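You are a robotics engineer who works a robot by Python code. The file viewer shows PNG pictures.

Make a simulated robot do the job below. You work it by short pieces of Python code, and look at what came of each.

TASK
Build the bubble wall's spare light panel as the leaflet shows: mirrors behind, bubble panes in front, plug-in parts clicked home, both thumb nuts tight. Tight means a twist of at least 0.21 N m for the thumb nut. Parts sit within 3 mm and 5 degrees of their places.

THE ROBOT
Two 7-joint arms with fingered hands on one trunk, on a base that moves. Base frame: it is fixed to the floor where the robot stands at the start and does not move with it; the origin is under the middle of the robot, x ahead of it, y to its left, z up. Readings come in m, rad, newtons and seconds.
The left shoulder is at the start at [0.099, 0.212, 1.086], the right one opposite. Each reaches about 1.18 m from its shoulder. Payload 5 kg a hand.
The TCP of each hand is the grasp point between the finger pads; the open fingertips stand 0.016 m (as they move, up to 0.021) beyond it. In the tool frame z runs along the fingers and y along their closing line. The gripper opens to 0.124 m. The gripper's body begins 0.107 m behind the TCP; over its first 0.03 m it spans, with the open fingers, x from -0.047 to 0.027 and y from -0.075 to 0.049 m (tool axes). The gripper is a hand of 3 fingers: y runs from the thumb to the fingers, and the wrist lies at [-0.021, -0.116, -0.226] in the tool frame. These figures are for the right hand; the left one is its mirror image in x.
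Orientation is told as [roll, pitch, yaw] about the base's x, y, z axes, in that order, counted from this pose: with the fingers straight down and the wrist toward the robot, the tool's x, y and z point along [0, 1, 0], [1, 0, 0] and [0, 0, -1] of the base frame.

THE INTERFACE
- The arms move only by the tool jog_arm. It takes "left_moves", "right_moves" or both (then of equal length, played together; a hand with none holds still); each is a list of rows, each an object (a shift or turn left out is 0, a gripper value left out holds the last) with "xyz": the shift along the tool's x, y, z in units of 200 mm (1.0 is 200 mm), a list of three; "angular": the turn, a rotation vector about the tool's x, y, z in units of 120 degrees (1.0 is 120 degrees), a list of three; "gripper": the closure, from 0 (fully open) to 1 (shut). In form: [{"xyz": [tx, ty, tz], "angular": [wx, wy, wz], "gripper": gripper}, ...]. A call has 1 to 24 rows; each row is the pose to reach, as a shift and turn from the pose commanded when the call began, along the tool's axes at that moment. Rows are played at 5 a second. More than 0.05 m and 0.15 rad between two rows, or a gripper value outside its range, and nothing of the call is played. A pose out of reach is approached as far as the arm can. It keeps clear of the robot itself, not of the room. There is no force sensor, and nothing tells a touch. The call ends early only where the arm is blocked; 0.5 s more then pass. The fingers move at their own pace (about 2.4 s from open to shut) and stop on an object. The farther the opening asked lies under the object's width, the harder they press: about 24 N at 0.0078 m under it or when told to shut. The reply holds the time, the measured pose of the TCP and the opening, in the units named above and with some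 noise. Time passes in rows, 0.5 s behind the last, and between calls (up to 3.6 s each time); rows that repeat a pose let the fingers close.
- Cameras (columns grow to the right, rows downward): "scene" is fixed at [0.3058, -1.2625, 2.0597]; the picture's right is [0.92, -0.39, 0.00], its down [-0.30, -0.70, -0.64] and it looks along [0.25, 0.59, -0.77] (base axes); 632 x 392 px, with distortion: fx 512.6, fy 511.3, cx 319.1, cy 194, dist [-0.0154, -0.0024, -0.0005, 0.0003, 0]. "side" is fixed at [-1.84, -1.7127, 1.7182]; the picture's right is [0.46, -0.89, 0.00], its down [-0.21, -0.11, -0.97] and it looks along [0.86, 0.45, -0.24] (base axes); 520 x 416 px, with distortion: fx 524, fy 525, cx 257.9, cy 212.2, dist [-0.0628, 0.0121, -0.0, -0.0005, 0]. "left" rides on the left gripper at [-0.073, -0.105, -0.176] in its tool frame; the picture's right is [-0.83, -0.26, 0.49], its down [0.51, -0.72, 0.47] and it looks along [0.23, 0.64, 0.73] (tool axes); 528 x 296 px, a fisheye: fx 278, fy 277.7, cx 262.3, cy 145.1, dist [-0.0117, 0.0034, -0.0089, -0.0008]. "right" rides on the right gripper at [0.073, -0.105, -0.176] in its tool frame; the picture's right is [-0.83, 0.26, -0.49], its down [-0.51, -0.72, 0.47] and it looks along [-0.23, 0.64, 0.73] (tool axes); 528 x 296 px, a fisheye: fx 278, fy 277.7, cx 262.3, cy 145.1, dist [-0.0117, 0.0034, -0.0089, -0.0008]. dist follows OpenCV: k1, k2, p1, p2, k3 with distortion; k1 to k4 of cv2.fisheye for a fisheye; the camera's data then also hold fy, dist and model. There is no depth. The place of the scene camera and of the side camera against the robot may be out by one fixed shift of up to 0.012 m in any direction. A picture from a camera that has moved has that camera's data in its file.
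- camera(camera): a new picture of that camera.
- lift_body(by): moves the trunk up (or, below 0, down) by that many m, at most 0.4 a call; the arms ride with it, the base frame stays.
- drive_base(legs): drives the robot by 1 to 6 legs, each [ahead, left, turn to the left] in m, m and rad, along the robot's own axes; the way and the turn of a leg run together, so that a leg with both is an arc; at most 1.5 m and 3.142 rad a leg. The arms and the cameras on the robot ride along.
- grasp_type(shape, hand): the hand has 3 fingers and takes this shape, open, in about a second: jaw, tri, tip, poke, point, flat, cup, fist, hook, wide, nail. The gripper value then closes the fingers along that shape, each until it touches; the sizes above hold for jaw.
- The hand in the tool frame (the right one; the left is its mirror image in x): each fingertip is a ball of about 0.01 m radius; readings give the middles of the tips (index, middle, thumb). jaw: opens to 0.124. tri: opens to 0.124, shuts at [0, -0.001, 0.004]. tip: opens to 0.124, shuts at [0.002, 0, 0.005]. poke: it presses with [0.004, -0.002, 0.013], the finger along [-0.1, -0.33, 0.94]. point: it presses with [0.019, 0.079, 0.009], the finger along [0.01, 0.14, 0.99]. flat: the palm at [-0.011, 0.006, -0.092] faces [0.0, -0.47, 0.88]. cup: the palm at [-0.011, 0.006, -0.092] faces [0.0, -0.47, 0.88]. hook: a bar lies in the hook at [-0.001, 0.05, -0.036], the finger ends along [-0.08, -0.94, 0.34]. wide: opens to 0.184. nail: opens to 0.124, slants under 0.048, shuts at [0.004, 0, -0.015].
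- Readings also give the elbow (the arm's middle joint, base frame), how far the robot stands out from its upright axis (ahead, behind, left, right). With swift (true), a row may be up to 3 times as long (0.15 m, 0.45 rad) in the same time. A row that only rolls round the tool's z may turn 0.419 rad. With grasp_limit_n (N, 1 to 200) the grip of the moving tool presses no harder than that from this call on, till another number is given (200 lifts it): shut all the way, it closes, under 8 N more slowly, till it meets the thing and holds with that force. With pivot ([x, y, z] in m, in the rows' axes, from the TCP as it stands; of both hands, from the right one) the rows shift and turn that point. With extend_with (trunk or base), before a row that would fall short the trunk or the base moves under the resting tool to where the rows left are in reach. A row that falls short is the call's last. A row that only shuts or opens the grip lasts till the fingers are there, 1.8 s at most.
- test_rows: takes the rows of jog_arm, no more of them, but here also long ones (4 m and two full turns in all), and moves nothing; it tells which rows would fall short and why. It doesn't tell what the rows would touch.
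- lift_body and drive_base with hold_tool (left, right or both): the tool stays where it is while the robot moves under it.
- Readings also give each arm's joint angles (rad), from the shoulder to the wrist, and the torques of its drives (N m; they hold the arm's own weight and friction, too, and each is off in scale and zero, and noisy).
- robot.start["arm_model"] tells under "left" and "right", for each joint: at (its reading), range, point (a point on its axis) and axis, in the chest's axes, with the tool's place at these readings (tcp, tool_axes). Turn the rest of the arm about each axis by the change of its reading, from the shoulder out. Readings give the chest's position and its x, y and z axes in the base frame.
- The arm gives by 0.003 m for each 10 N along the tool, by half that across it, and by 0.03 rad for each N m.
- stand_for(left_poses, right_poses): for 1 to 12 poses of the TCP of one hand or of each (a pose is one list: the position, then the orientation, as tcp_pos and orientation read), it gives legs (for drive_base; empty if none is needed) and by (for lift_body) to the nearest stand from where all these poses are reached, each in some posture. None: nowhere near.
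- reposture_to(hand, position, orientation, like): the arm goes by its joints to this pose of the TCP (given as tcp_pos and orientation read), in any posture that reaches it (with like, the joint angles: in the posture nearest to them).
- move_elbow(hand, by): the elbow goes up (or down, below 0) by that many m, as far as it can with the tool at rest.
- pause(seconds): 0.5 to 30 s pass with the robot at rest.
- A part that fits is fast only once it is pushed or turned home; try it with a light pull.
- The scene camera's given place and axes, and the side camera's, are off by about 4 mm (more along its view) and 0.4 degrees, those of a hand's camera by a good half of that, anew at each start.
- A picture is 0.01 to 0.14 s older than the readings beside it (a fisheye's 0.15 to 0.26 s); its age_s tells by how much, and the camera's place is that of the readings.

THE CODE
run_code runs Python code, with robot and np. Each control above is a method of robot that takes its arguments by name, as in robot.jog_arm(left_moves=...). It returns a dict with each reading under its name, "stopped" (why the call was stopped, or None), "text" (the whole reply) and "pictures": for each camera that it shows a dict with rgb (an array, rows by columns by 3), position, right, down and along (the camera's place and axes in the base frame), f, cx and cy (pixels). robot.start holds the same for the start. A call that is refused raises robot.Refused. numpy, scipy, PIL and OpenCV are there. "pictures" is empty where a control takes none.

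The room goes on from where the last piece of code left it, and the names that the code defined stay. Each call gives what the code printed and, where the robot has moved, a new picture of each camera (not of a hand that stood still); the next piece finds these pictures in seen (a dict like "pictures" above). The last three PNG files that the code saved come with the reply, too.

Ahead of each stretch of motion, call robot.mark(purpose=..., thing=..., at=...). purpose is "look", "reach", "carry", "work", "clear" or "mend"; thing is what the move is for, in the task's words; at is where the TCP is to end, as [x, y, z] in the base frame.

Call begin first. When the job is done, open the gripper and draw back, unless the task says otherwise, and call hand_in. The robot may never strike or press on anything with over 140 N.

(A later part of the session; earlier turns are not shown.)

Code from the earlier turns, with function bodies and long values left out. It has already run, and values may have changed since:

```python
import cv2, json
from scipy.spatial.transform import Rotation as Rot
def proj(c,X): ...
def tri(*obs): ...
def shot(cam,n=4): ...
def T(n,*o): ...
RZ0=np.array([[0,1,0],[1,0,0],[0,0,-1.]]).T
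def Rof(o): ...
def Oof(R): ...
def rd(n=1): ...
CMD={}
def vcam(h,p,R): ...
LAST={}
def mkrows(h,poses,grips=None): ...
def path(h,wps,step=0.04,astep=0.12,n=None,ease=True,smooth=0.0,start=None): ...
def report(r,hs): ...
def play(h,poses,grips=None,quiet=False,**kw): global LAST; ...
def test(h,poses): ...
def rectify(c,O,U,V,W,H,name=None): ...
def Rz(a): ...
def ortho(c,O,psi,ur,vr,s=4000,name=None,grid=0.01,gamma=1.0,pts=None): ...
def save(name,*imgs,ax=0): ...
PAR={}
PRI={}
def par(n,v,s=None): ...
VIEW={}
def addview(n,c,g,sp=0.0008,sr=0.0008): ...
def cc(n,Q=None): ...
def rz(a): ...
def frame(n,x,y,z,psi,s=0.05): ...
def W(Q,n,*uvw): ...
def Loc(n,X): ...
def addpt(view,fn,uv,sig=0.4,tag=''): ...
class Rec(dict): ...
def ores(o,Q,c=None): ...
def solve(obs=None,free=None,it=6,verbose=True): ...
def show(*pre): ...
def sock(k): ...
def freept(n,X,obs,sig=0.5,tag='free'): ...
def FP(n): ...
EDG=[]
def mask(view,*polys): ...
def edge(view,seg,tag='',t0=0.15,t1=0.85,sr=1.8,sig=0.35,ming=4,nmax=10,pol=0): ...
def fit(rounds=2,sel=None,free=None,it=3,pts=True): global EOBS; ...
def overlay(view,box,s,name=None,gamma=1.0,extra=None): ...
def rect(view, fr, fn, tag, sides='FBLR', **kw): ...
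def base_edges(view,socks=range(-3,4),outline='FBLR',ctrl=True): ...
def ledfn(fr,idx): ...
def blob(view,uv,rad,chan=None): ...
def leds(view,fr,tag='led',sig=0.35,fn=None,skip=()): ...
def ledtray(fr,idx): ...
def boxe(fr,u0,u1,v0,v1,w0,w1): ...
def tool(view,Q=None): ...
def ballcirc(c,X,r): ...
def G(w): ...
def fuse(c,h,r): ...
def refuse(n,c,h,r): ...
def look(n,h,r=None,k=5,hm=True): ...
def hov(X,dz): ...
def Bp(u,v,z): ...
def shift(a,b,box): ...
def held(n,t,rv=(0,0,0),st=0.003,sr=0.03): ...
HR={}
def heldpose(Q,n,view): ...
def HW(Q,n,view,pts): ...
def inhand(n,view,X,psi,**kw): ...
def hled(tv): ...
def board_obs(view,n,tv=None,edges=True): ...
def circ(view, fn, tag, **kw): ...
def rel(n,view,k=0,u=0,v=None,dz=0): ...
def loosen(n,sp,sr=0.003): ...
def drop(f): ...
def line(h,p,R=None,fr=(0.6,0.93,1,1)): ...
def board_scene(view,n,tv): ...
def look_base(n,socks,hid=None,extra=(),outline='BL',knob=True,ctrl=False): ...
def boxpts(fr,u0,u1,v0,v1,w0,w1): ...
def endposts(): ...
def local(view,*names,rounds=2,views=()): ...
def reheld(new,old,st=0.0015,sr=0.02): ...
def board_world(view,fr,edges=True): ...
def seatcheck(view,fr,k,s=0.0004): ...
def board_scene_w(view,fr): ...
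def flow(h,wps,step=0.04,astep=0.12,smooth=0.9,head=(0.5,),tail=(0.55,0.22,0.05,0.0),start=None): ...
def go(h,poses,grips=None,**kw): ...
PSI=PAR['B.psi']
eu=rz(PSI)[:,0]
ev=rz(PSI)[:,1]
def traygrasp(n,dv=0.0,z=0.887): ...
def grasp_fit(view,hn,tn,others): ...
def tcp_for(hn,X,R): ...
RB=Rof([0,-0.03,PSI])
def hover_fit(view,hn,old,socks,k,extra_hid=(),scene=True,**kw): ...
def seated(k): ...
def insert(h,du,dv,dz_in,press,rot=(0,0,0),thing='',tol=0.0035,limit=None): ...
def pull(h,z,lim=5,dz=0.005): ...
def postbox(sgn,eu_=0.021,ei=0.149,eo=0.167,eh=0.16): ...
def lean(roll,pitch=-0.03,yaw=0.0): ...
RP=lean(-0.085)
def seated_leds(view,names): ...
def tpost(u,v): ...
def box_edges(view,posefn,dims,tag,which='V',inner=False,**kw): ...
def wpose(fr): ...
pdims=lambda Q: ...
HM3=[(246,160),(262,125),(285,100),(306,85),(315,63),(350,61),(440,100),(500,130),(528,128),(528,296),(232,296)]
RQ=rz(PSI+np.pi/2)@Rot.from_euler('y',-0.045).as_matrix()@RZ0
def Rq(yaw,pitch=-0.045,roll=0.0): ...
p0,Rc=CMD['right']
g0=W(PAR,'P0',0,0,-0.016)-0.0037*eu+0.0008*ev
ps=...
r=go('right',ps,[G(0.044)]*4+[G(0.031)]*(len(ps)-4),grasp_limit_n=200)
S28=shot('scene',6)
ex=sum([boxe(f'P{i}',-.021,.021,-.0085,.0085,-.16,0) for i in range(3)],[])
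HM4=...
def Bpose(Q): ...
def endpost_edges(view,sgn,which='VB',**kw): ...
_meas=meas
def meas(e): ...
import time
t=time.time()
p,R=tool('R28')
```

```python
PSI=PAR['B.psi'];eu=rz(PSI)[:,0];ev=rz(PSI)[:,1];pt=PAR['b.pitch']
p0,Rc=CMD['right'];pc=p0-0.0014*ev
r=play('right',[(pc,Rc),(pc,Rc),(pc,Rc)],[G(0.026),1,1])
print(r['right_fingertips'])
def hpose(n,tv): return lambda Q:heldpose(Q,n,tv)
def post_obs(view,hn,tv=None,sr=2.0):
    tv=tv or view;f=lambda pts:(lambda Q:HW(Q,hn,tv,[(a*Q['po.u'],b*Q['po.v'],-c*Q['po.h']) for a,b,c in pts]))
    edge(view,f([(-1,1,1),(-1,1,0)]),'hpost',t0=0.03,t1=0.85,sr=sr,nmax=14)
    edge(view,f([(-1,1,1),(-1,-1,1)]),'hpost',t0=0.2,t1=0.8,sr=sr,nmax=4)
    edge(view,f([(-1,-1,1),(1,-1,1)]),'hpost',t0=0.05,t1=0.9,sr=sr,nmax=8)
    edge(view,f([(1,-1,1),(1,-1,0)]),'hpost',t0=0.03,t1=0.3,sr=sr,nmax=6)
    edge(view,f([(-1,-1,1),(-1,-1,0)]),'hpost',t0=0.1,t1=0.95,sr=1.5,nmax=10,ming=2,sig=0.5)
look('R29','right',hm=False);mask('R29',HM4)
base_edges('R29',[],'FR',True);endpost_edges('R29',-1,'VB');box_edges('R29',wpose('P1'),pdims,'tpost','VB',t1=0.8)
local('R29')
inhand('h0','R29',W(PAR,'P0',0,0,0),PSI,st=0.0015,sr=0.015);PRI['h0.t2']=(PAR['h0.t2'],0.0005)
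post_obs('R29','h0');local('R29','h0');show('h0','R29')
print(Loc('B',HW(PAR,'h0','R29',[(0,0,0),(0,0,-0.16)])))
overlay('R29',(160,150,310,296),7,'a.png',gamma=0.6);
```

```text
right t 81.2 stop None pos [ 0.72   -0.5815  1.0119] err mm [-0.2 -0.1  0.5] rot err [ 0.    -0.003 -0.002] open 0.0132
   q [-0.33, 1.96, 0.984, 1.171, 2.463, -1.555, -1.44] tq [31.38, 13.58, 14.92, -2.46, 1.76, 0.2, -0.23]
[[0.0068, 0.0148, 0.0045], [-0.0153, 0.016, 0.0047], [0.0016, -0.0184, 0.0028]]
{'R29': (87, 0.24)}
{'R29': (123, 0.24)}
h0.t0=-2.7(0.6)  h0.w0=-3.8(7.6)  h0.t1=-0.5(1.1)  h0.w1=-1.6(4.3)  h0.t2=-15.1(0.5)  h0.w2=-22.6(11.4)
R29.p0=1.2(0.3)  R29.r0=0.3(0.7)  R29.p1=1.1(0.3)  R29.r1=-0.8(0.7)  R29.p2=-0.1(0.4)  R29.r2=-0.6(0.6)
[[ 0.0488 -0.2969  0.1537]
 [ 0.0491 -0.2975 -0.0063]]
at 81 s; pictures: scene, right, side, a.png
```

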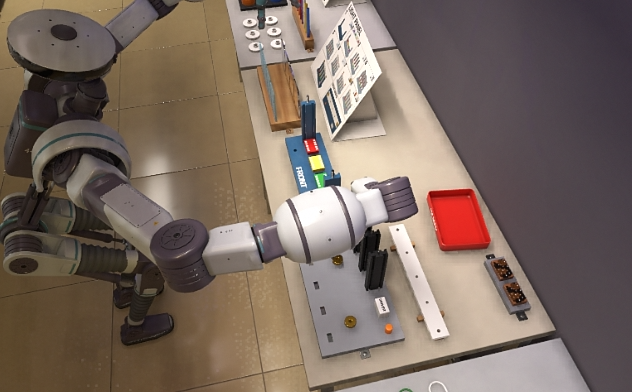

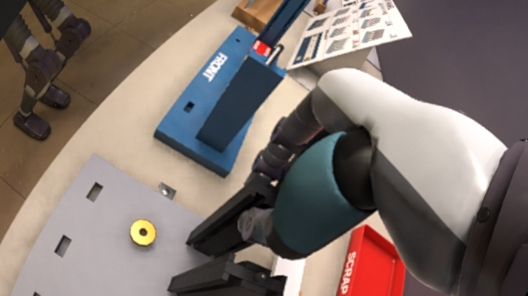

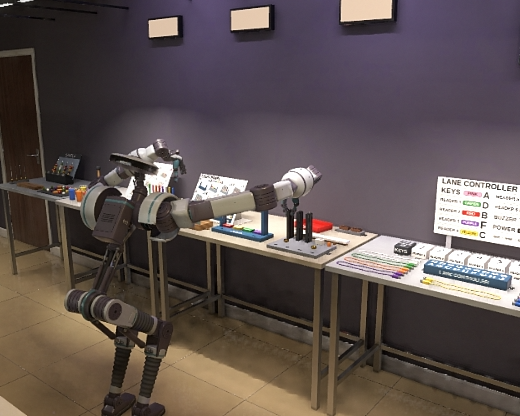

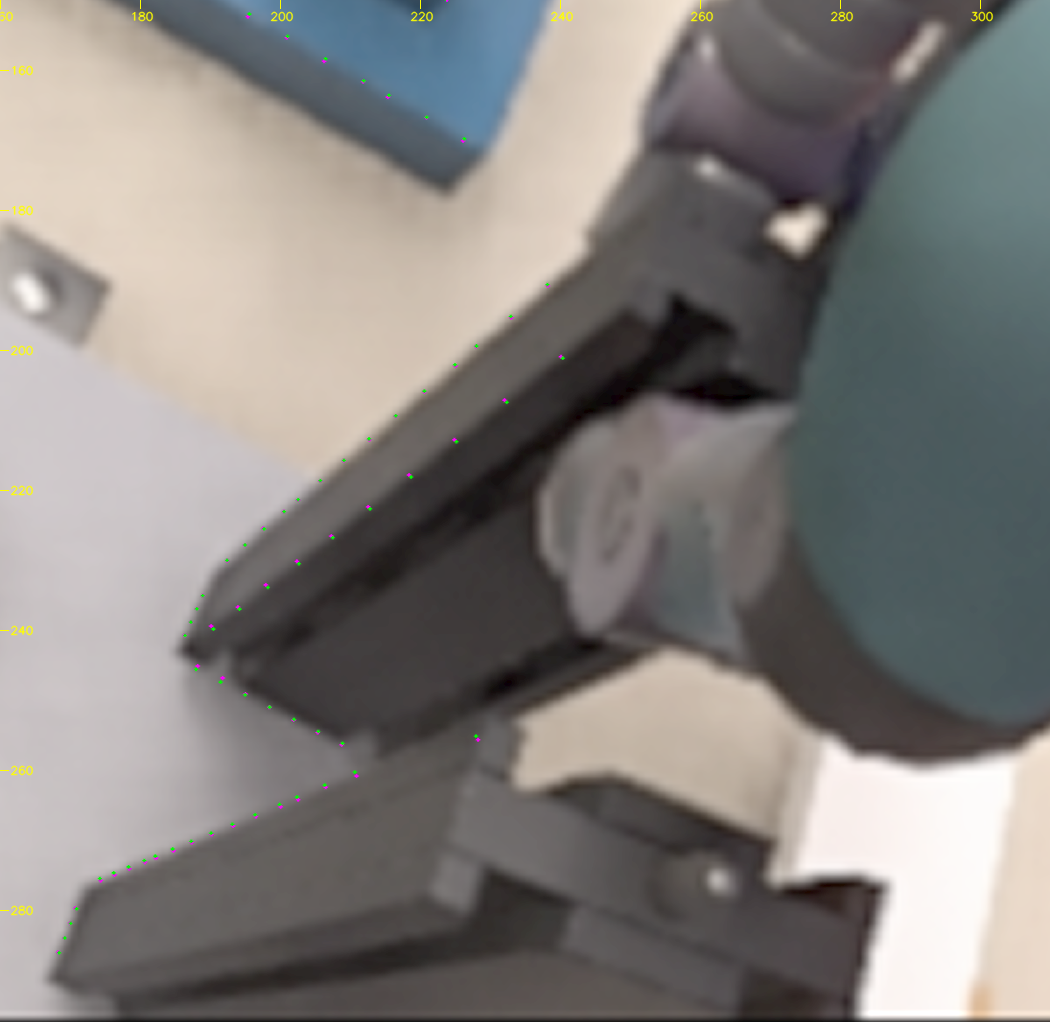

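```python
def tcp_for2(hn,pl,X,R):
    t=np.array([PAR[f'{hn}.t{k}'] for k in range(3)]);w=np.array([PAR[f'{hn}.w{k}'] for k in range(3)])
    return np.array(X)-R@(t+HR[hn]@cv2.Rodrigues(w)[0]@np.array(pl,float))
def post_carry(hn,k):
    tp=tcp_for2(hn,(0,0,-0.16),W(PAR,'B',0,k*pt/2,0.032),RQ);p0,Rc=CMD['right'];v0=Loc('B',p0)[1]
    robot.mark(purpose='carry',thing='post',at=list(map(float,hov(tp,-0.032))))
    wp=[(hov(p0,0.03),RQ,0.25),(Bp(0.075,-0.24,1.062),RQ),(Bp(0.082,-0.13,1.062),RQ),(Bp(0.075,k*pt/2-0.005,1.062),RQ),(hov(tp,0.006)+0.012*eu,RQ,0.7),(tp,RQ,0.4)]
    ps=flow('right',wp,step=0.036,head=(0.4,),tail=(0.55,0.22,0.05,0,0),smooth=0.7);print(len(ps))
    return go('right',ps)
r=post_carry('h0',2);print(r['right_fingertips'])
look('R30','right',hm=False);mask('R30',HM4);S30=shot('scene',10);addview('S30',S30,'scene')
reheld('h0b','h0',0.001,0.03);PRI['h0b.t2']=(PAR['h0.t2'],0.0007)
def hbox(hn,tv,u0,u1,v0,v1,w0,w1):
    p,R=heldpose(PAR,hn,tv);frame('_',0,0,0,0);return [p+e@R.T for e in boxe('_',u0,u1,v0,v1,w0,w1)]
ex=hbox('h0b','R30',-.0215,.0215,-.0088,.0088,-.16,0)+boxe('B',-.012,.012,pt-.006,pt+.006,0,0)
save('a.png',overlay('R30',(130,130,310,296),5,extra=ex,gamma=0.6),overlay('S30',(290,90,345,190),9,extra=ex,gamma=0.6),ax=1)
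```

```text
23
right t 85.8 stop None pos [ 0.7404 -0.2025  1.0502] err mm [-0.1 -0.6  0.1] rot err [-0.003  0.002 -0.002] open 0.013
   q [-0.337, 2.227, 1.11, 1.653, 2.429, -1.087, -0.86] tq [36.31, 8.2, 15.91, -7.0, 1.53, 0.95, -0.04]
[[0.0068, 0.0148, 0.0045], [-0.0159, 0.0151, 0.0054], [0.0016, -0.0184, 0.0028]]
at 86 s; pictures: scene, right, side, a.png
```

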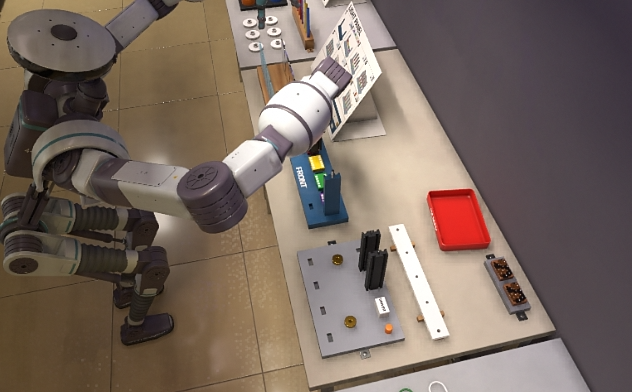

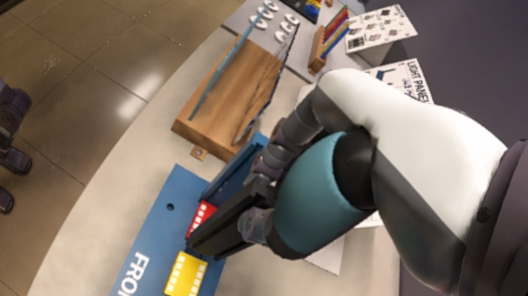

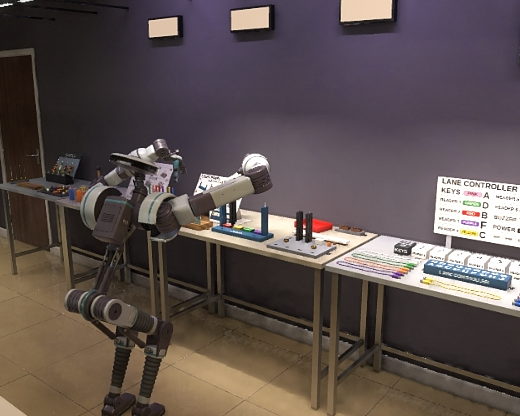

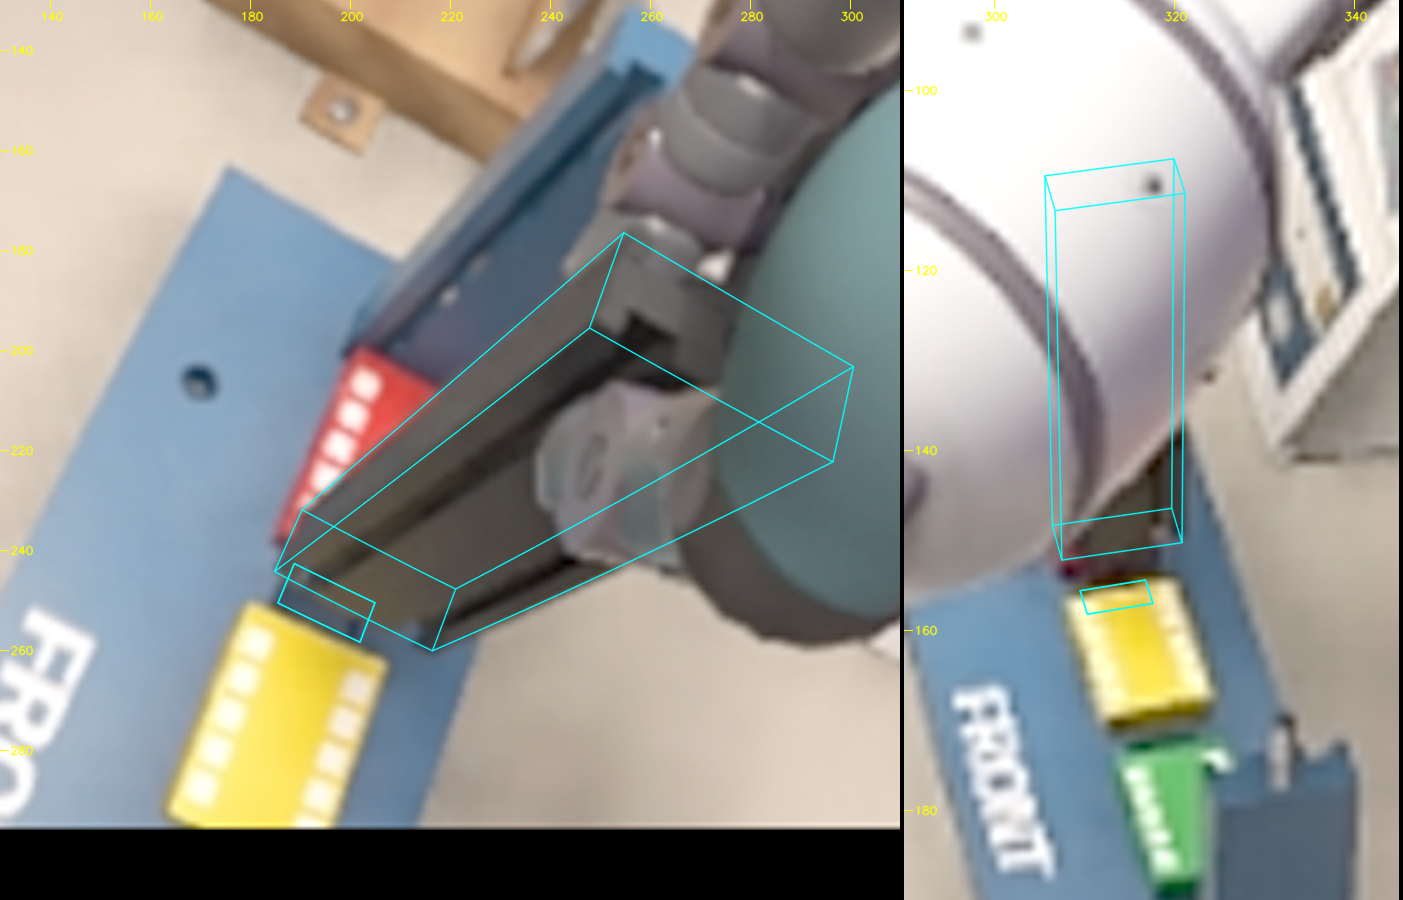

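```python
frame('ps',*W(PAR,'B',0,-1.5*pt,0.0138),PSI,0.0003)
for nm,k in[('rs',3),('ys',1),('gs',-1),('ps',-3)]:
    X=W(PAR,'B',0.0001,k*pt/2,0.0140);frame(nm,*X,PSI+(0.012 if nm=='ys' else 0),0.0002)
def hull(view,pts): return cv2.convexHull(proj(cc(view),pts).astype(np.float32)).reshape(-1,2)
def with_mask(view,polys,f):
    V=VIEW[view];m=V.get('mask');V['mask']=np.zeros(V['rgb'].shape[:2],np.uint8);mask(view,*polys);o=f()
    if m is None: del V['mask']
    else: V['mask']=m
    return o
_meas0=_meas
def meas(e):
    if e.get('polys') is not None: return with_mask(e['view'],e['polys'],lambda:_meas0(e))
    if e['tag']=='endpost': return with_mask(e['view'],{'right':[HM3],'left':[[(524.6-x,y) for x,y in HM3]]}.get(VIEW[e['view']]['g'],[]),lambda:_meas0(e))
    return _meas0(e)
INST=[]
def inst_pts(k): return boxpts('B',-0.024,0.024,k*pt/2-0.011,k*pt/2+0.011,0,0.17)
def heldpts(hn,tv,u0,u1,v0,v1,w0,w1): return HW(PAR,hn,tv,[(u,v,w) for u in(u0,u1) for v in(v0,v1) for w in np.linspace(w0,w1,6)])
def scene_obs(view,polys,outline='FLBR'):
    """base features seen from above, everything standing on it masked"""
    n0=len(EDG);base_edges(view,[],outline,True);circ(view,lambda Q:(W(Q,'B',Q['b.cu'],Q['b.kv'],0),Q['b.kr']),'sock',sr=2)
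    tall=[hull(view,p) for p in endposts()+[inst_pts(k) for k in INST]]
    for e in EDG[n0:]: e['polys']=polys+tall+[hull(view,seated(k)) for k in(3,1,-1,-3)]
    return with_mask(view,polys+tall,lambda:[leds(view,n) for n in('rs','ys','gs','ps')])
def post_fit(view,hn,k):
    print(scene_obs(view,[HM4,hull(view,heldpts(hn,view,-.026,.026,-.013,.013,-.172,0))]))
    post_obs(view,hn);local(view,hn);show(hn,view)
    q,o=rel(hn,view,k,dz=-0.16);print('top',Loc('B',heldpose(PAR,hn,view)[0])*1e3-[0,k*pt/2*1e3,0],'tool-cmd',tool(view)[0]-CMD['right'][0]);return q,o
q,o=post_fit('R30','h0b',2)
overlay('R30',(100,130,310,296),6,'a.png',gamma=0.6);
```

```text
[2, 9, 0, 0]
{'R30': (113, 0.18)}
h0b.t0=-2.7(0.5)  h0b.w0=-8.1(6.4)  h0b.t1=-0.7(0.9)  h0b.w1=-2.2(3.7)  h0b.t2=-15.2(0.7)  h0b.w2=-53.5(13.7)
R30.p0=1.5(0.3)  R30.r0=1.0(0.7)  R30.p1=1.9(0.3)  R30.r1=-0.9(0.7)  R30.p2=0.2(0.5)  R30.r2=-0.0(0.8)
part rel. target mm [ 1.8  1.2 32.7] tilt/yaw [-0.01   0.002 -0.052]
top [  2.077    2.7742 192.7307] tool-cmd [0.002  0.0019 0.0007]
at 86 s; pictures: a.png
```

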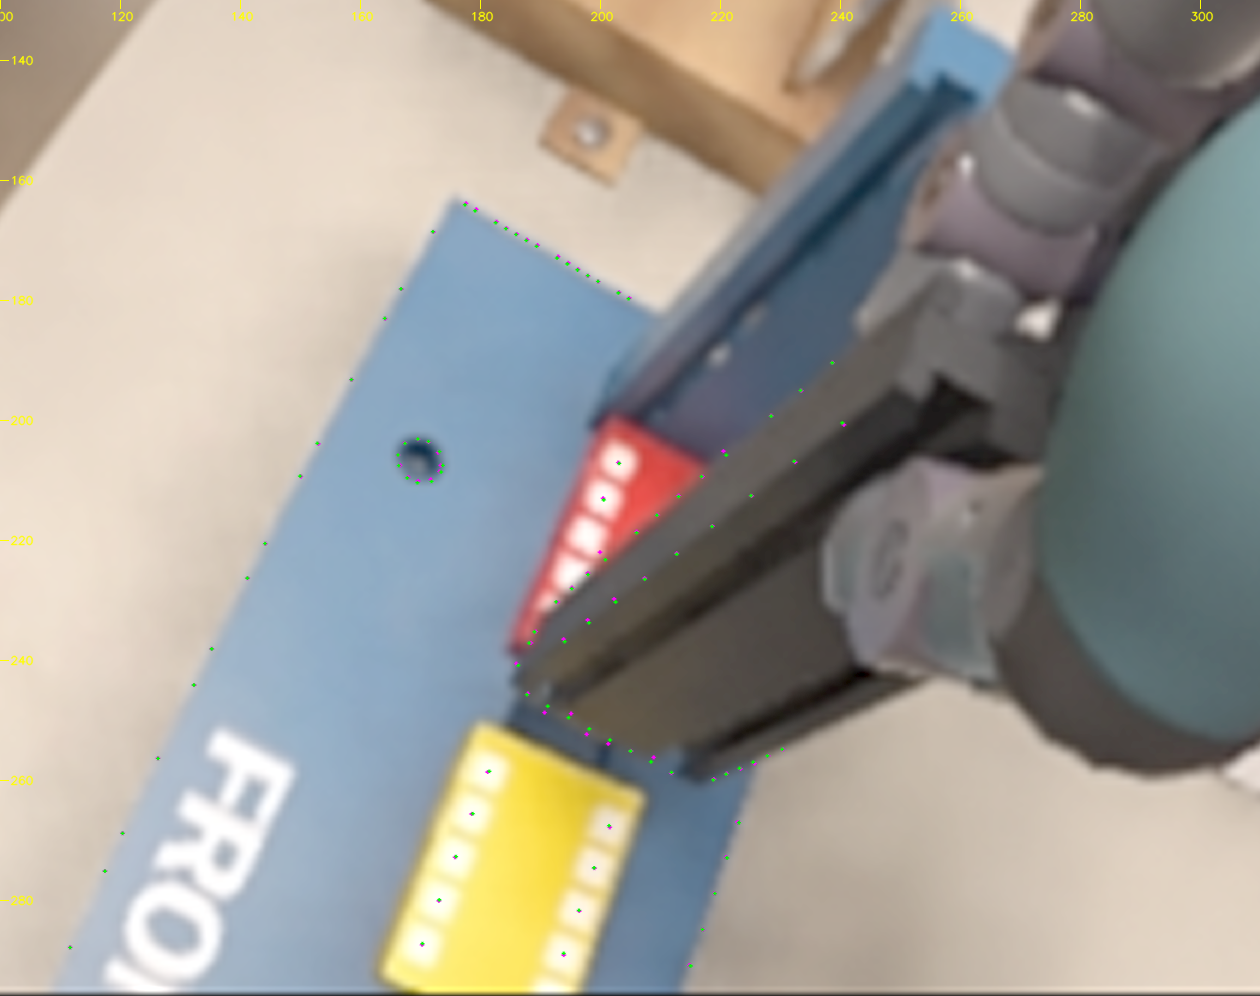

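```python
inhand('hx','R28',W(PAR,'P0',0,0,0),PSI,st=0.001,sr=0.03)
n0=len(EDG);post_obs('R28','hx')
for e in EDG[n0:]: e['tag']='tmp'
fit(2,sel=lambda e:e['tag']=='tmp',free=lambda k:k.startswith('hx'));show('hx');drop(lambda e:e['tag']=='tmp')
def facepic(view,posefn,w,name=None,ur=(-0.035,0.035),vr=(-0.03,0.03),s=9000):
    p,R=posefn(PAR);return ortho(cc(view),p+R@[0,0,w],PSI if view!='x' else 0,ur,vr,s,gamma=0.55,grid=0.005)
save('a.png',facepic('R28',wpose('P0'),-0.159),facepic('R29',hpose('h0','R29'),-0.159),facepic('R30',hpose('h0b','R30'),-0.159),ax=1)
save('b.png',facepic('R28',wpose('P0'),0),facepic('R29',hpose('h0','R29'),0),facepic('R30',hpose('h0b','R30'),0),ax=1)
```

```text
{'R28': (36, 0.11)}
hx.t0=-3.5(0.5)  hx.w0=-1.9(6.2)  hx.t1=-2.7(0.9)  hx.w1=2.2(3.9)  hx.t2=-15.5(1.0)  hx.w2=4.4(12.9)
at 86 s; pictures: a.png, b.png
```

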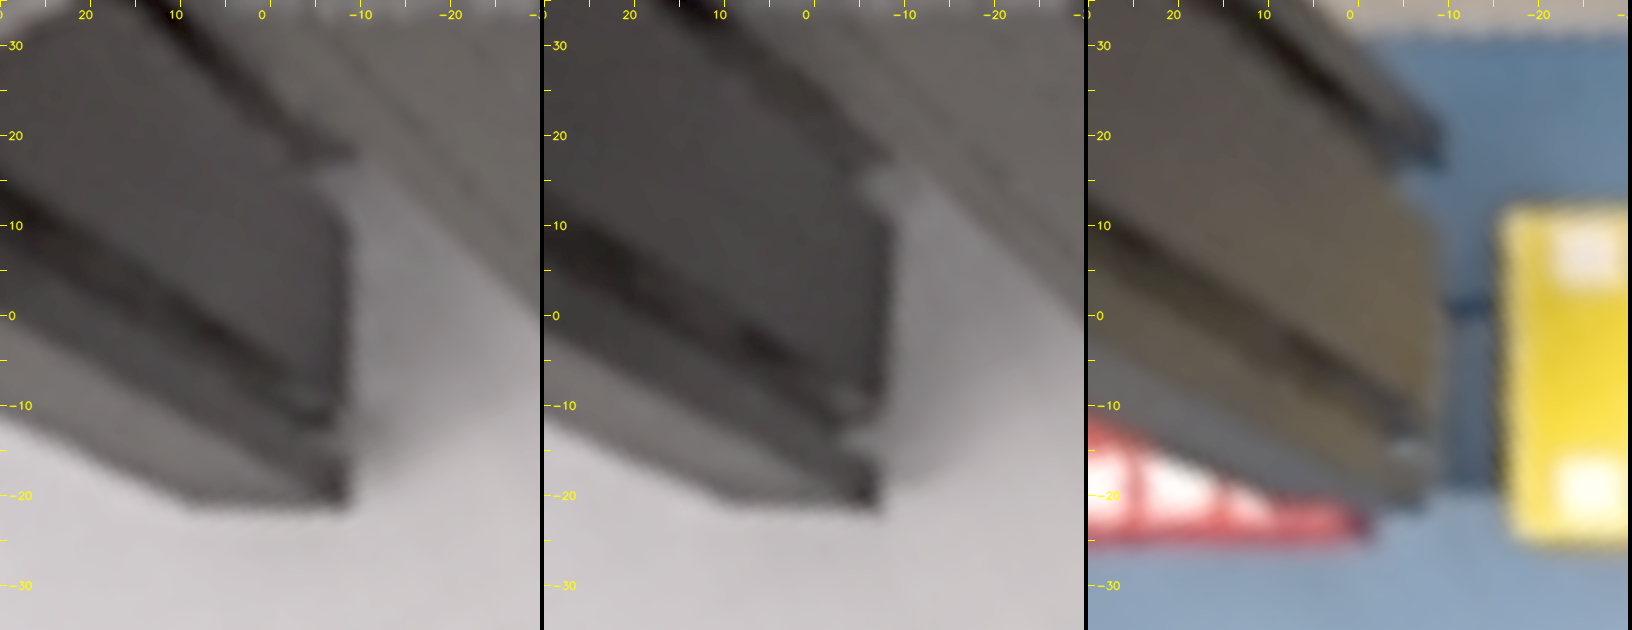

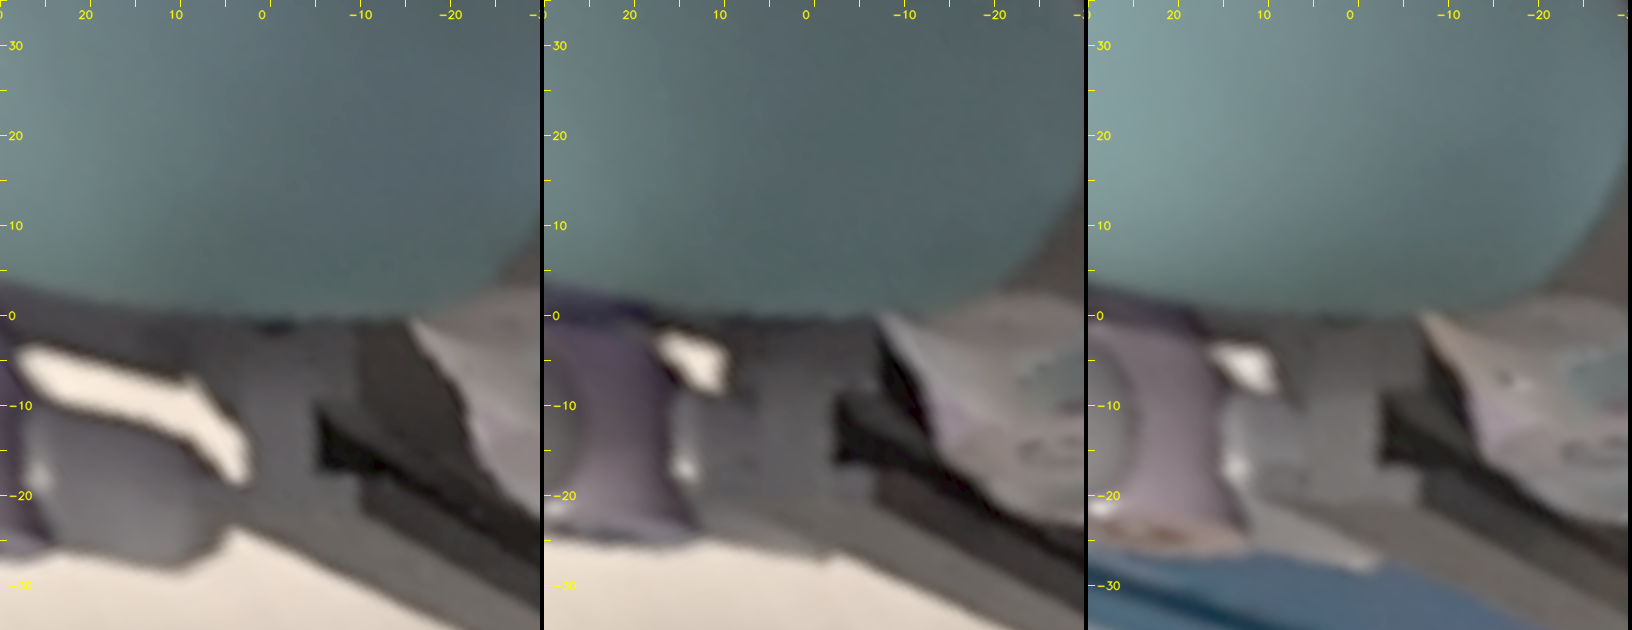

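```python
def align(h,hn,view,pl,X,gain=(0.7,0.7,1.0),Rd=None):
    p,R=heldpose(PAR,hn,view);Xh=p+R@np.array(pl,float);Rd=rz(PSI) if Rd is None else Rd
    w=Rot.from_matrix(Rd.T@R).as_rotvec()*np.array(gain);dR=Rd@Rot.from_rotvec(-w).as_matrix()@Rd.T
    p0,Rc=CMD[h];return np.array(X)+dR@(p0-Xh),dR@Rc
tp,tR=align('right','h0b','R30',(0,0,-0.16),W(PAR,'B',0,pt,0.0165))
r=play('right',[(hov(tp,d),tR) for d in(0.011,0.005,0.001,0,0,0)])
look('R31','right',hm=False);mask('R31',HM4);reheld('h0c','h0b',0.0007,0.015)
q,o=post_fit('R31','h0c',2)
save('a.png',overlay('R31',(150,190,260,296),6,gamma=0.6),facepic('R31',hpose('h0c','R31'),-0.159),ax=1)
```

```text
right t 87.1 stop None pos [ 0.7386 -0.2037  1.0347] err mm [0.5 0.2 0.8] rot err [-0.001  0.    -0.001] open 0.013
   q [-0.37, 2.218, 1.119, 1.655, 2.442, -1.094, -0.927] tq [38.17, 7.26, 15.24, -6.41, 1.49, 0.76, -0.02]
[1, 9, 0, 0]
{'R31': (107, 0.18)}
h0c.t0=-2.9(0.4)  h0c.w0=-10.0(5.3)  h0c.t1=-0.8(0.6)  h0c.w1=0.9(3.1)  h0c.t2=-15.1(0.7)  h0c.w2=-52.7(11.4)
R31.p0=1.2(0.3)  R31.r0=0.7(0.7)  R31.p1=1.4(0.3)  R31.r1=-0.7(0.7)  R31.p2=0.2(0.5)  R31.r2=-0.1(0.8)
part rel. target mm [-0.4  0.4 15.8] tilt/yaw [-0.003  0.004  0.001]
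top [  0.2466   0.8967 175.7846] tool-cmd [0.0019 0.0026 0.0001]
at 87 s; pictures: scene, right, side, a.png
```

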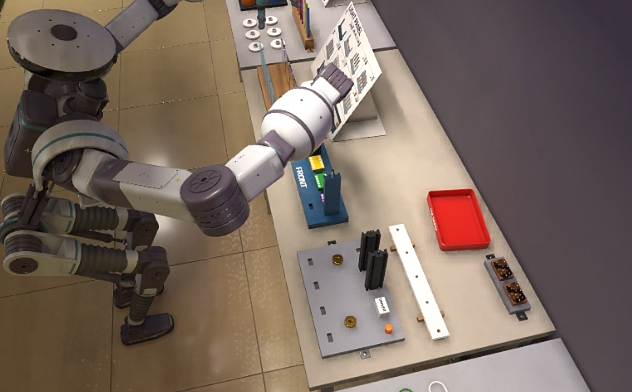

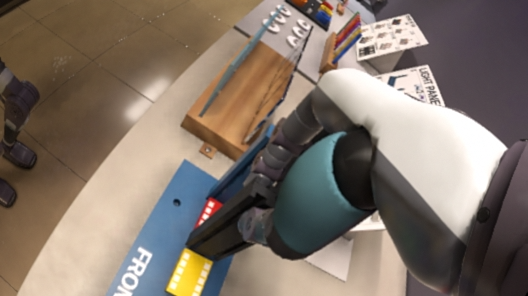

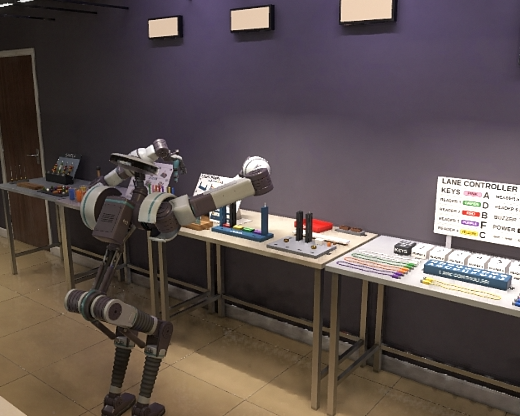

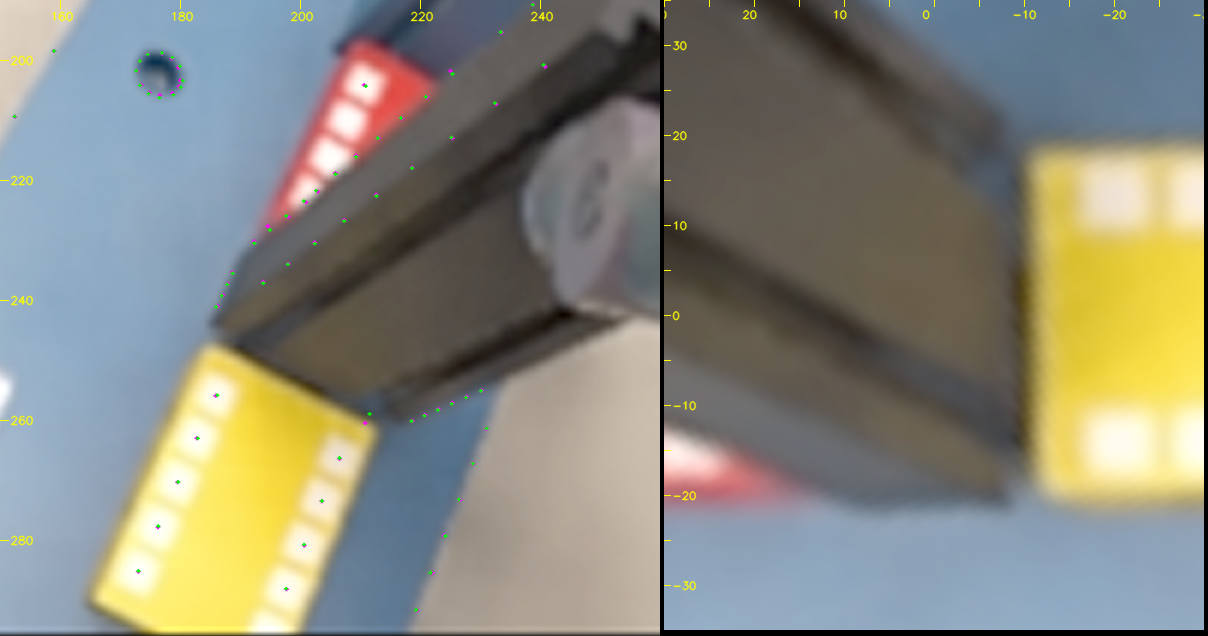

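```python
ok=insert('right',0.0003,-0.0004,0.012,0.017,(0,0,0),'post',tol=0.003)
look('R32','right',hm=False);mask('R32',HM4);reheld('h0d','h0c',0.001,0.015);PRI['h0d.t2']=(PAR['h0c.t2'],0.003)
q,o=post_fit('R32','h0d',2);print(LAST['right_fingertips'])
save('a.png',overlay('R32',(150,160,300,296),6,gamma=0.6),overlay('R31',(200,160,300,296),6,gamma=0.6),ax=1)
```

```text
right t 88.5 stop None pos [ 0.738  -0.2041  1.0312] err mm [-0.3  0.3  9.3] rot err [ 0.003 -0.006 -0.001] open 0.0131
   q [-0.375, 2.215, 1.119, 1.658, 2.44, -1.086, -0.934] tq [25.72, 7.35, 8.35, -2.35, -1.01, 0.47, -0.42]
NOT IN 0.009295688439936445
[1, 8, 0, 0]
{'R32': (112, 0.24)}
h0d.t0=-2.9(0.5)  h0d.w0=-12.5(6.7)  h0d.t1=-0.6(0.8)  h0d.w1=-4.2(4.2)  h0d.t2=-11.5(2.2)  h0d.w2=-45.7(10.8)
R32.p0=0.7(0.3)  R32.r0=0.6(0.7)  R32.p1=1.3(0.3)  R32.r1=-0.4(0.7)  R32.p2=0.0(0.5)  R32.r2=-0.0(0.8)
part rel. target mm [0.1 0.3 9.4] tilt/yaw [-0.001 -0.006  0.008]
top [ -0.9093   0.3955 169.4279] tool-cmd [0.0005 0.0023 0.0093]
[[0.0068, 0.0148, 0.0045], [-0.0152, 0.0147, 0.0039], [-0.0004, -0.0169, 0.0037]]
at 88 s; pictures: scene, side, a.png
```

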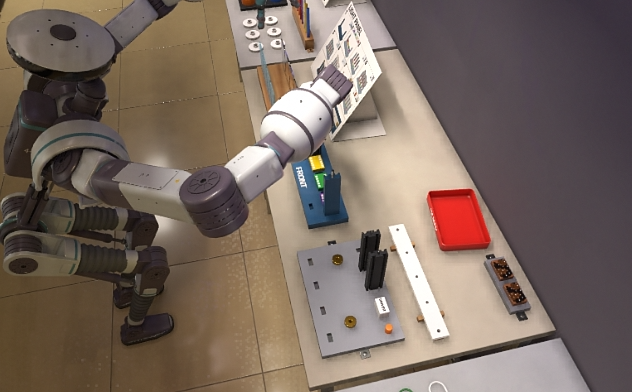

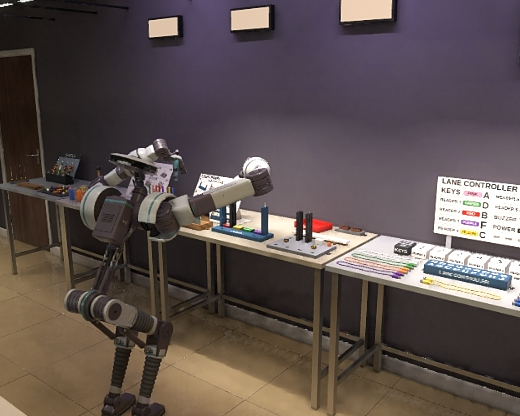

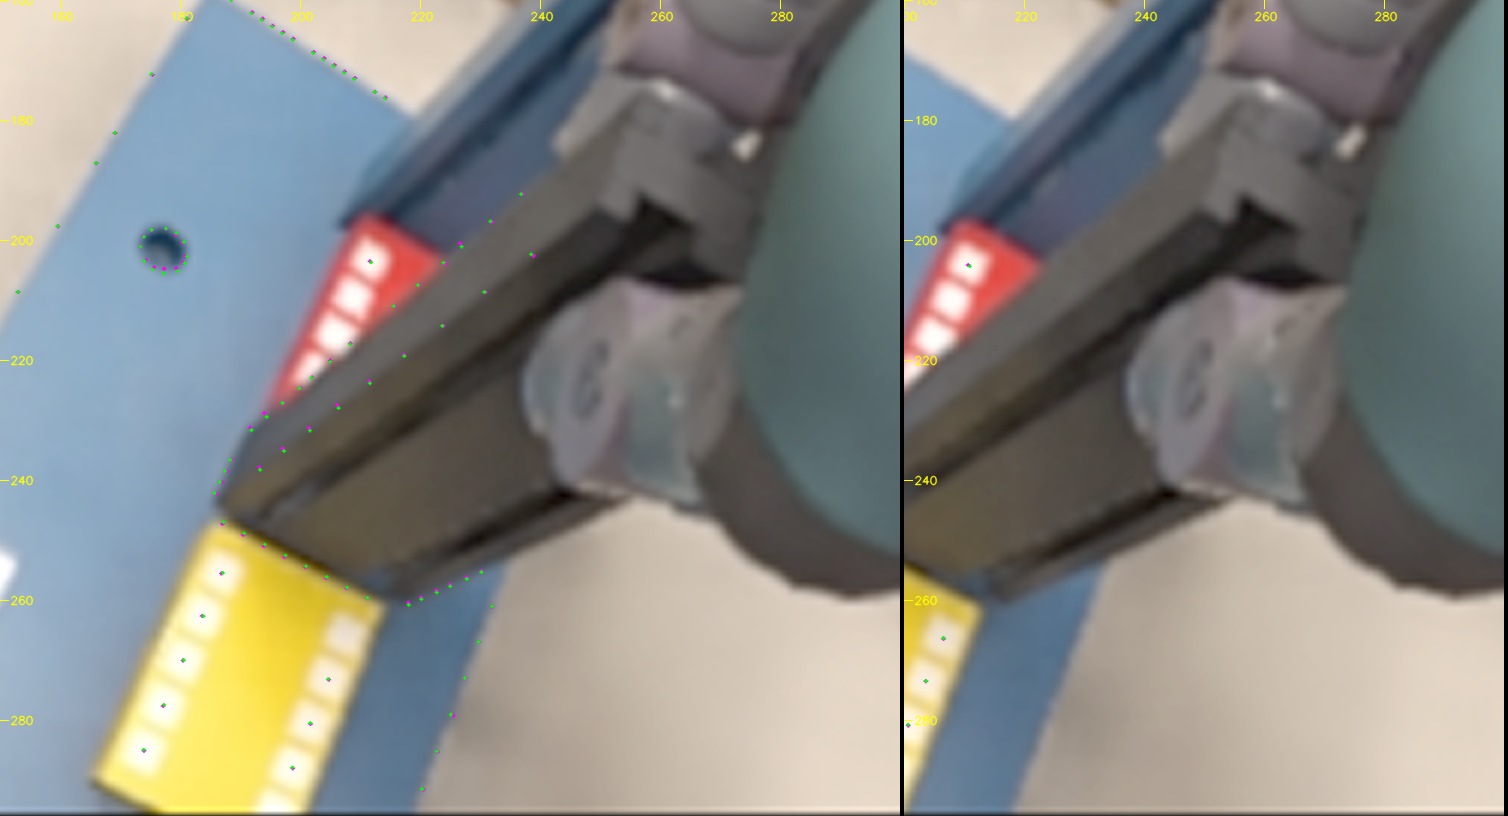

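```python
par('b.pd',0.012,0.005);par('b.sd',0.011,0.005)
for v in['R13','R6']:
    edge(v,lambda Q:W(Q,'B',[(Q['b.pu'],pt-0.004,-Q['b.pd']),(Q['b.pu'],pt+0.005,-Q['b.pd'])]),'dep',sr=2.5,ming=2)
    edge(v,lambda Q:W(Q,'B',[(Q['b.su'],1.5*pt-0.006,-Q['b.sd']),(Q['b.su'],1.5*pt+0.008,-Q['b.sd'])]),'dep',sr=2.5,ming=2)
fit(3,sel=lambda e:e['tag']=='dep',free=lambda k:k in('b.pd','b.sd'));show('b.pd','b.sd');drop(lambda e:e['tag']=='dep')
print('post shift in picture',shift(VIEW['R31']['rgb'],VIEW['R32']['rgb'],(205,205,236,240)),shift(VIEW['R31']['rgb'],VIEW['R32']['rgb'],(248,185,272,205)))
rel('h0c','R32',2,dz=-0.16)
def bpic(view,k,w,s=12000,ur=(-0.028,0.028),vr=(-0.022,0.022)): return ortho(cc(view),W(PAR,'B',0,k*pt/2,w),PSI,ur,vr,s,gamma=0.55,grid=0.005,pts=[(a*0.0215,b*0.009) for a in(-1,1) for b in(-1,1)]+[(a*0.019,b*0.01) for a in(-1,1) for b in(-1,1)])
save('a.png',bpic('R32',2,0.013),bpic('R30',2,0.013),bpic('R25',2,0.013),ax=1)
```

```text
{'R13': (8, 0.1), 'R6': (8, 0.09)}
b.pd=12.2(0.3)
b.sd=11.7(0.3)
post shift in picture [ 1.0198 -0.3471] [ 0.3111 -0.1235]
part rel. target mm [-0.7  0.2 13.1] tilt/yaw [ 0.002 -0.001  0.001]
at 88 s; pictures: a.png
```

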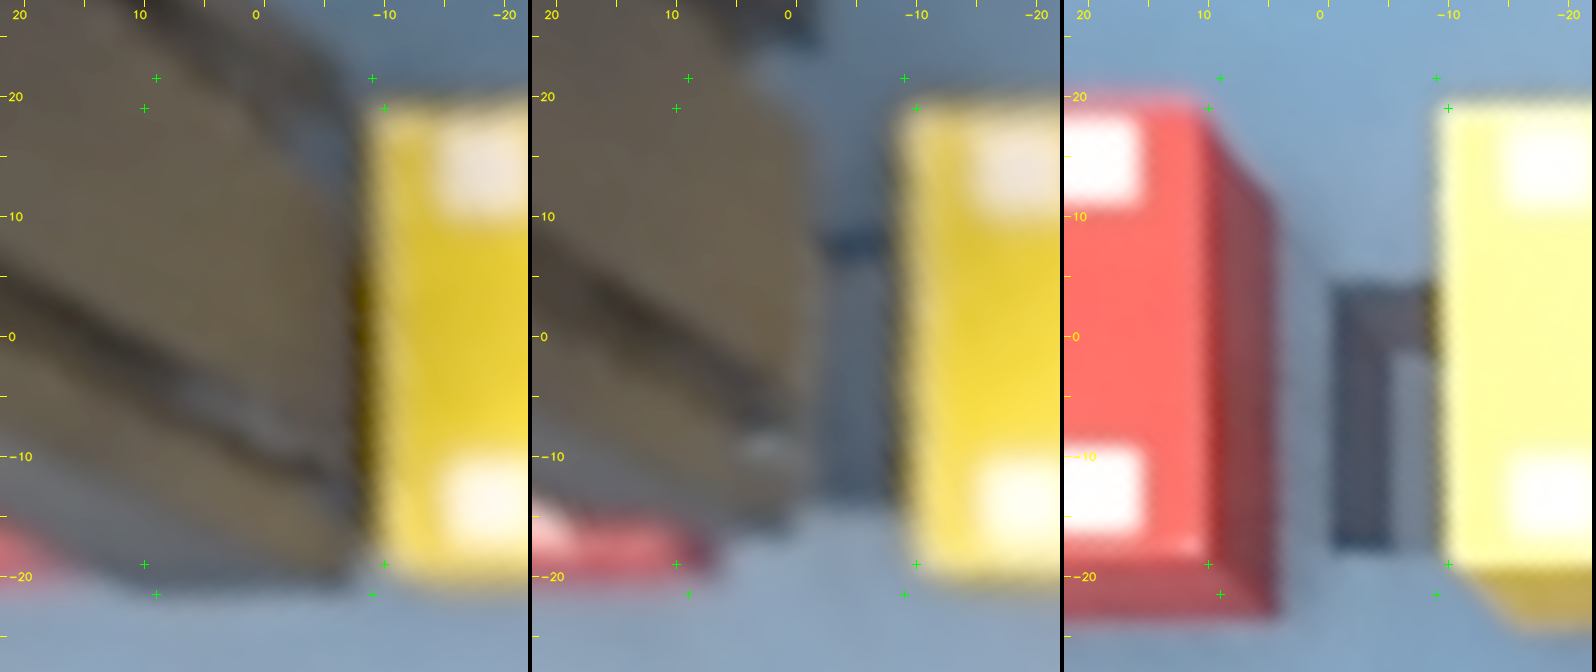

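```python
p0,Rc=CMD['right'];pc=p0-0.0012*ev
robot.mark(purpose='mend',thing='post',at=list(map(float,pc)))
r=play('right',[(hov(p0,0.007),Rc),(hov(pc,0.012),Rc),(hov(pc,0.0115),Rc),(hov(pc,0.0115),Rc),(hov(pc,0.0115),Rc)])
def post_obs(view,hn,tv=None,sr=2.0,bottom=True):
    tv=tv or view;f=lambda pts:(lambda Q:HW(Q,hn,tv,[(a*Q['po.u'],b*Q['po.v'],-c*Q['po.h']) for a,b,c in pts]))
    edge(view,f([(-1,1,1),(-1,1,0)]),'hpost',t0=0.03,t1=0.85,sr=sr,nmax=14)
    edge(view,f([(-1,1,1),(-1,-1,1)]),'hpost',t0=0.2,t1=0.8,sr=sr,nmax=4)
    if bottom: edge(view,f([(-1,-1,1),(1,-1,1)]),'hpost',t0=0.05,t1=0.9,sr=sr,nmax=8)
    edge(view,f([(1,-1,1),(1,-1,0)]),'hpost',t0=0.03,t1=0.3,sr=sr,nmax=6)
    edge(view,f([(-1,-1,1),(-1,-1,0)]),'hpost',t0=0.1,t1=0.95,sr=1.5,nmax=10,ming=2,sig=0.5)
def post_fit(view,hn,k,bottom=True):
    print(scene_obs(view,[HM4,hull(view,heldpts(hn,view,-.026,.026,-.013,.013,-.172,0))]))
    post_obs(view,hn,bottom=bottom);local(view,hn);show(hn,view)
    q,o=rel(hn,view,k,dz=-0.16);print('top',Loc('B',heldpose(PAR,hn,view)[0])*1e3-[0,k*pt/2*1e3,0],'tool-cmd',tool(view)[0]-CMD['right'][0]);return q,o
look('R33','right',hm=False);mask('R33',HM4);reheld('h0e','h0c',0.0005,0.01)
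q,o=post_fit('R33','h0e',2,False)
print(shift(VIEW['R31']['rgb'],VIEW['R33']['rgb'],(205,205,236,240)))
save('a.png',bpic('R33',2,q[2]+0.001),bpic('R31',2,0.0168),ax=1)
```

```text
right t 89.5 stop None pos [ 0.7394 -0.2057  1.0337] err mm [ 1.3 -0.1  0.3] rot err [-0.    -0.001 -0.003] open 0.0129
   q [-0.368, 2.215, 1.119, 1.653, 2.442, -1.098, -0.93] tq [37.77, 7.41, 15.37, -7.11, 1.46, 0.85, -0.22]
[2, 7, 0, 0]
{'R33': (102, 0.18)}
h0e.t0=-3.0(0.3)  h0e.w0=-6.9(4.3)  h0e.t1=-0.8(0.4)  h0e.w1=-1.3(2.7)  h0e.t2=-15.2(0.5)  h0e.w2=-52.9(8.6)
R33.p0=0.4(0.3)  R33.r0=0.8(0.7)  R33.p1=1.4(0.3)  R33.r1=-0.2(0.7)  R33.p2=0.3(0.5)  R33.r2=0.1(0.8)
part rel. target mm [ 0.5 -1.4 15.9] tilt/yaw [0.001 0.001 0.001]
top [  0.6849  -1.5137 175.9303] tool-cmd [0.0018 0.0017 0.0007]
[ 0.4181 -0.7403]
at 90 s; pictures: scene, right, side, a.png
```

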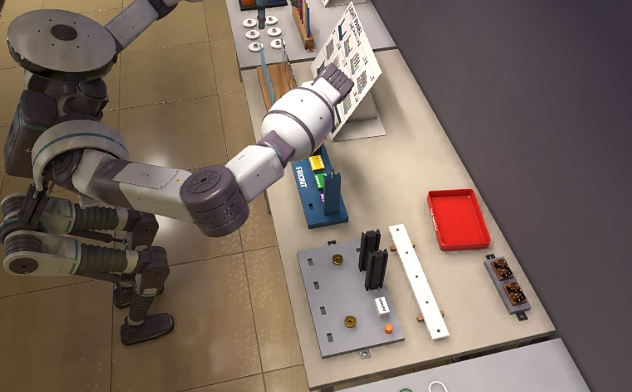

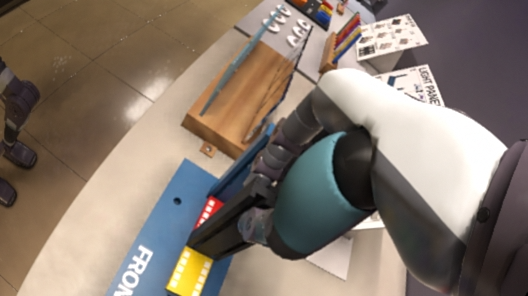

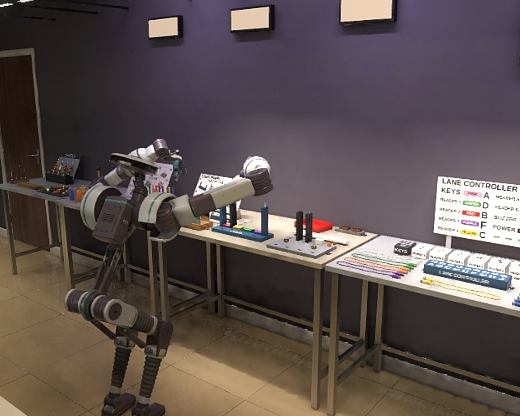

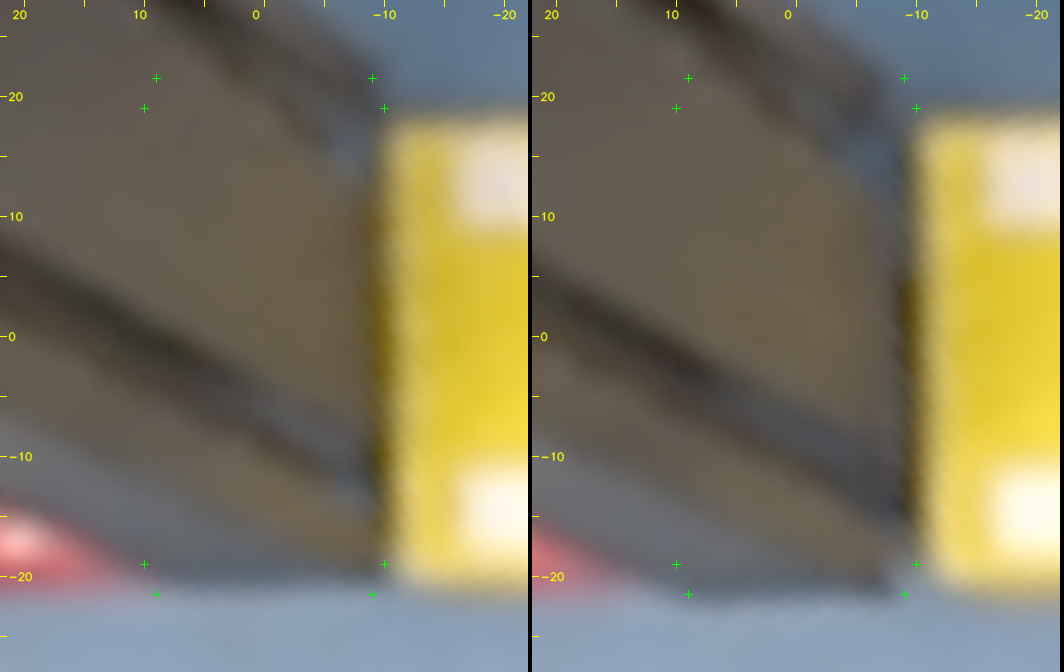

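```python
p0,Rc=CMD['right']
seq=[(0.0007,-0.002),(0.0009,-0.004),(0.0003,-0.005),(0.0011,-0.006),(0.0007,-0.008),(0.0007,-0.010),(0.0007,-0.010)]
r=play('right',[(hov(p0+dv*ev,dz),Rc) for dv,dz in seq])
look('R34','right',hm=False);mask('R34',HM4);reheld('h0f','h0c',0.0005,0.01)
q,o=post_fit('R34','h0f',2,False)
save('a.png',bpic('R34',2,max(q[2],0)+0.001),overlay('R34',(150,190,260,296),6,gamma=0.6),ax=1)
```

```text
right t 91.0 stop None pos [ 0.738  -0.2045  1.0303] err mm [-0.2  0.4  6.9] rot err [ 0.002 -0.007 -0.004] open 0.014
   q [-0.374, 2.215, 1.117, 1.658, 2.438, -1.087, -0.932] tq [31.05, 6.5, 10.78, -3.33, 0.05, 0.51, -0.15]
[1, 7, 0, 0]
{'R34': (102, 0.17)}
h0f.t0=-3.0(0.3)  h0f.w0=2.7(4.3)  h0f.t1=-0.6(0.4)  h0f.w1=-1.1(2.6)  h0f.t2=-15.2(0.5)  h0f.w2=-52.2(8.6)
R34.p0=0.9(0.3)  R34.r0=0.8(0.7)  R34.p1=1.5(0.3)  R34.r1=-0.5(0.7)  R34.p2=0.3(0.5)  R34.r2=0.1(0.8)
part rel. target mm [-0.1  1.6 12.5] tilt/yaw [ 0.013 -0.003  0.   ]
top [ -0.5823  -0.4514 172.4945] tool-cmd [0.0007 0.0022 0.0072]
at 91 s; pictures: scene, right, side, a.png
```

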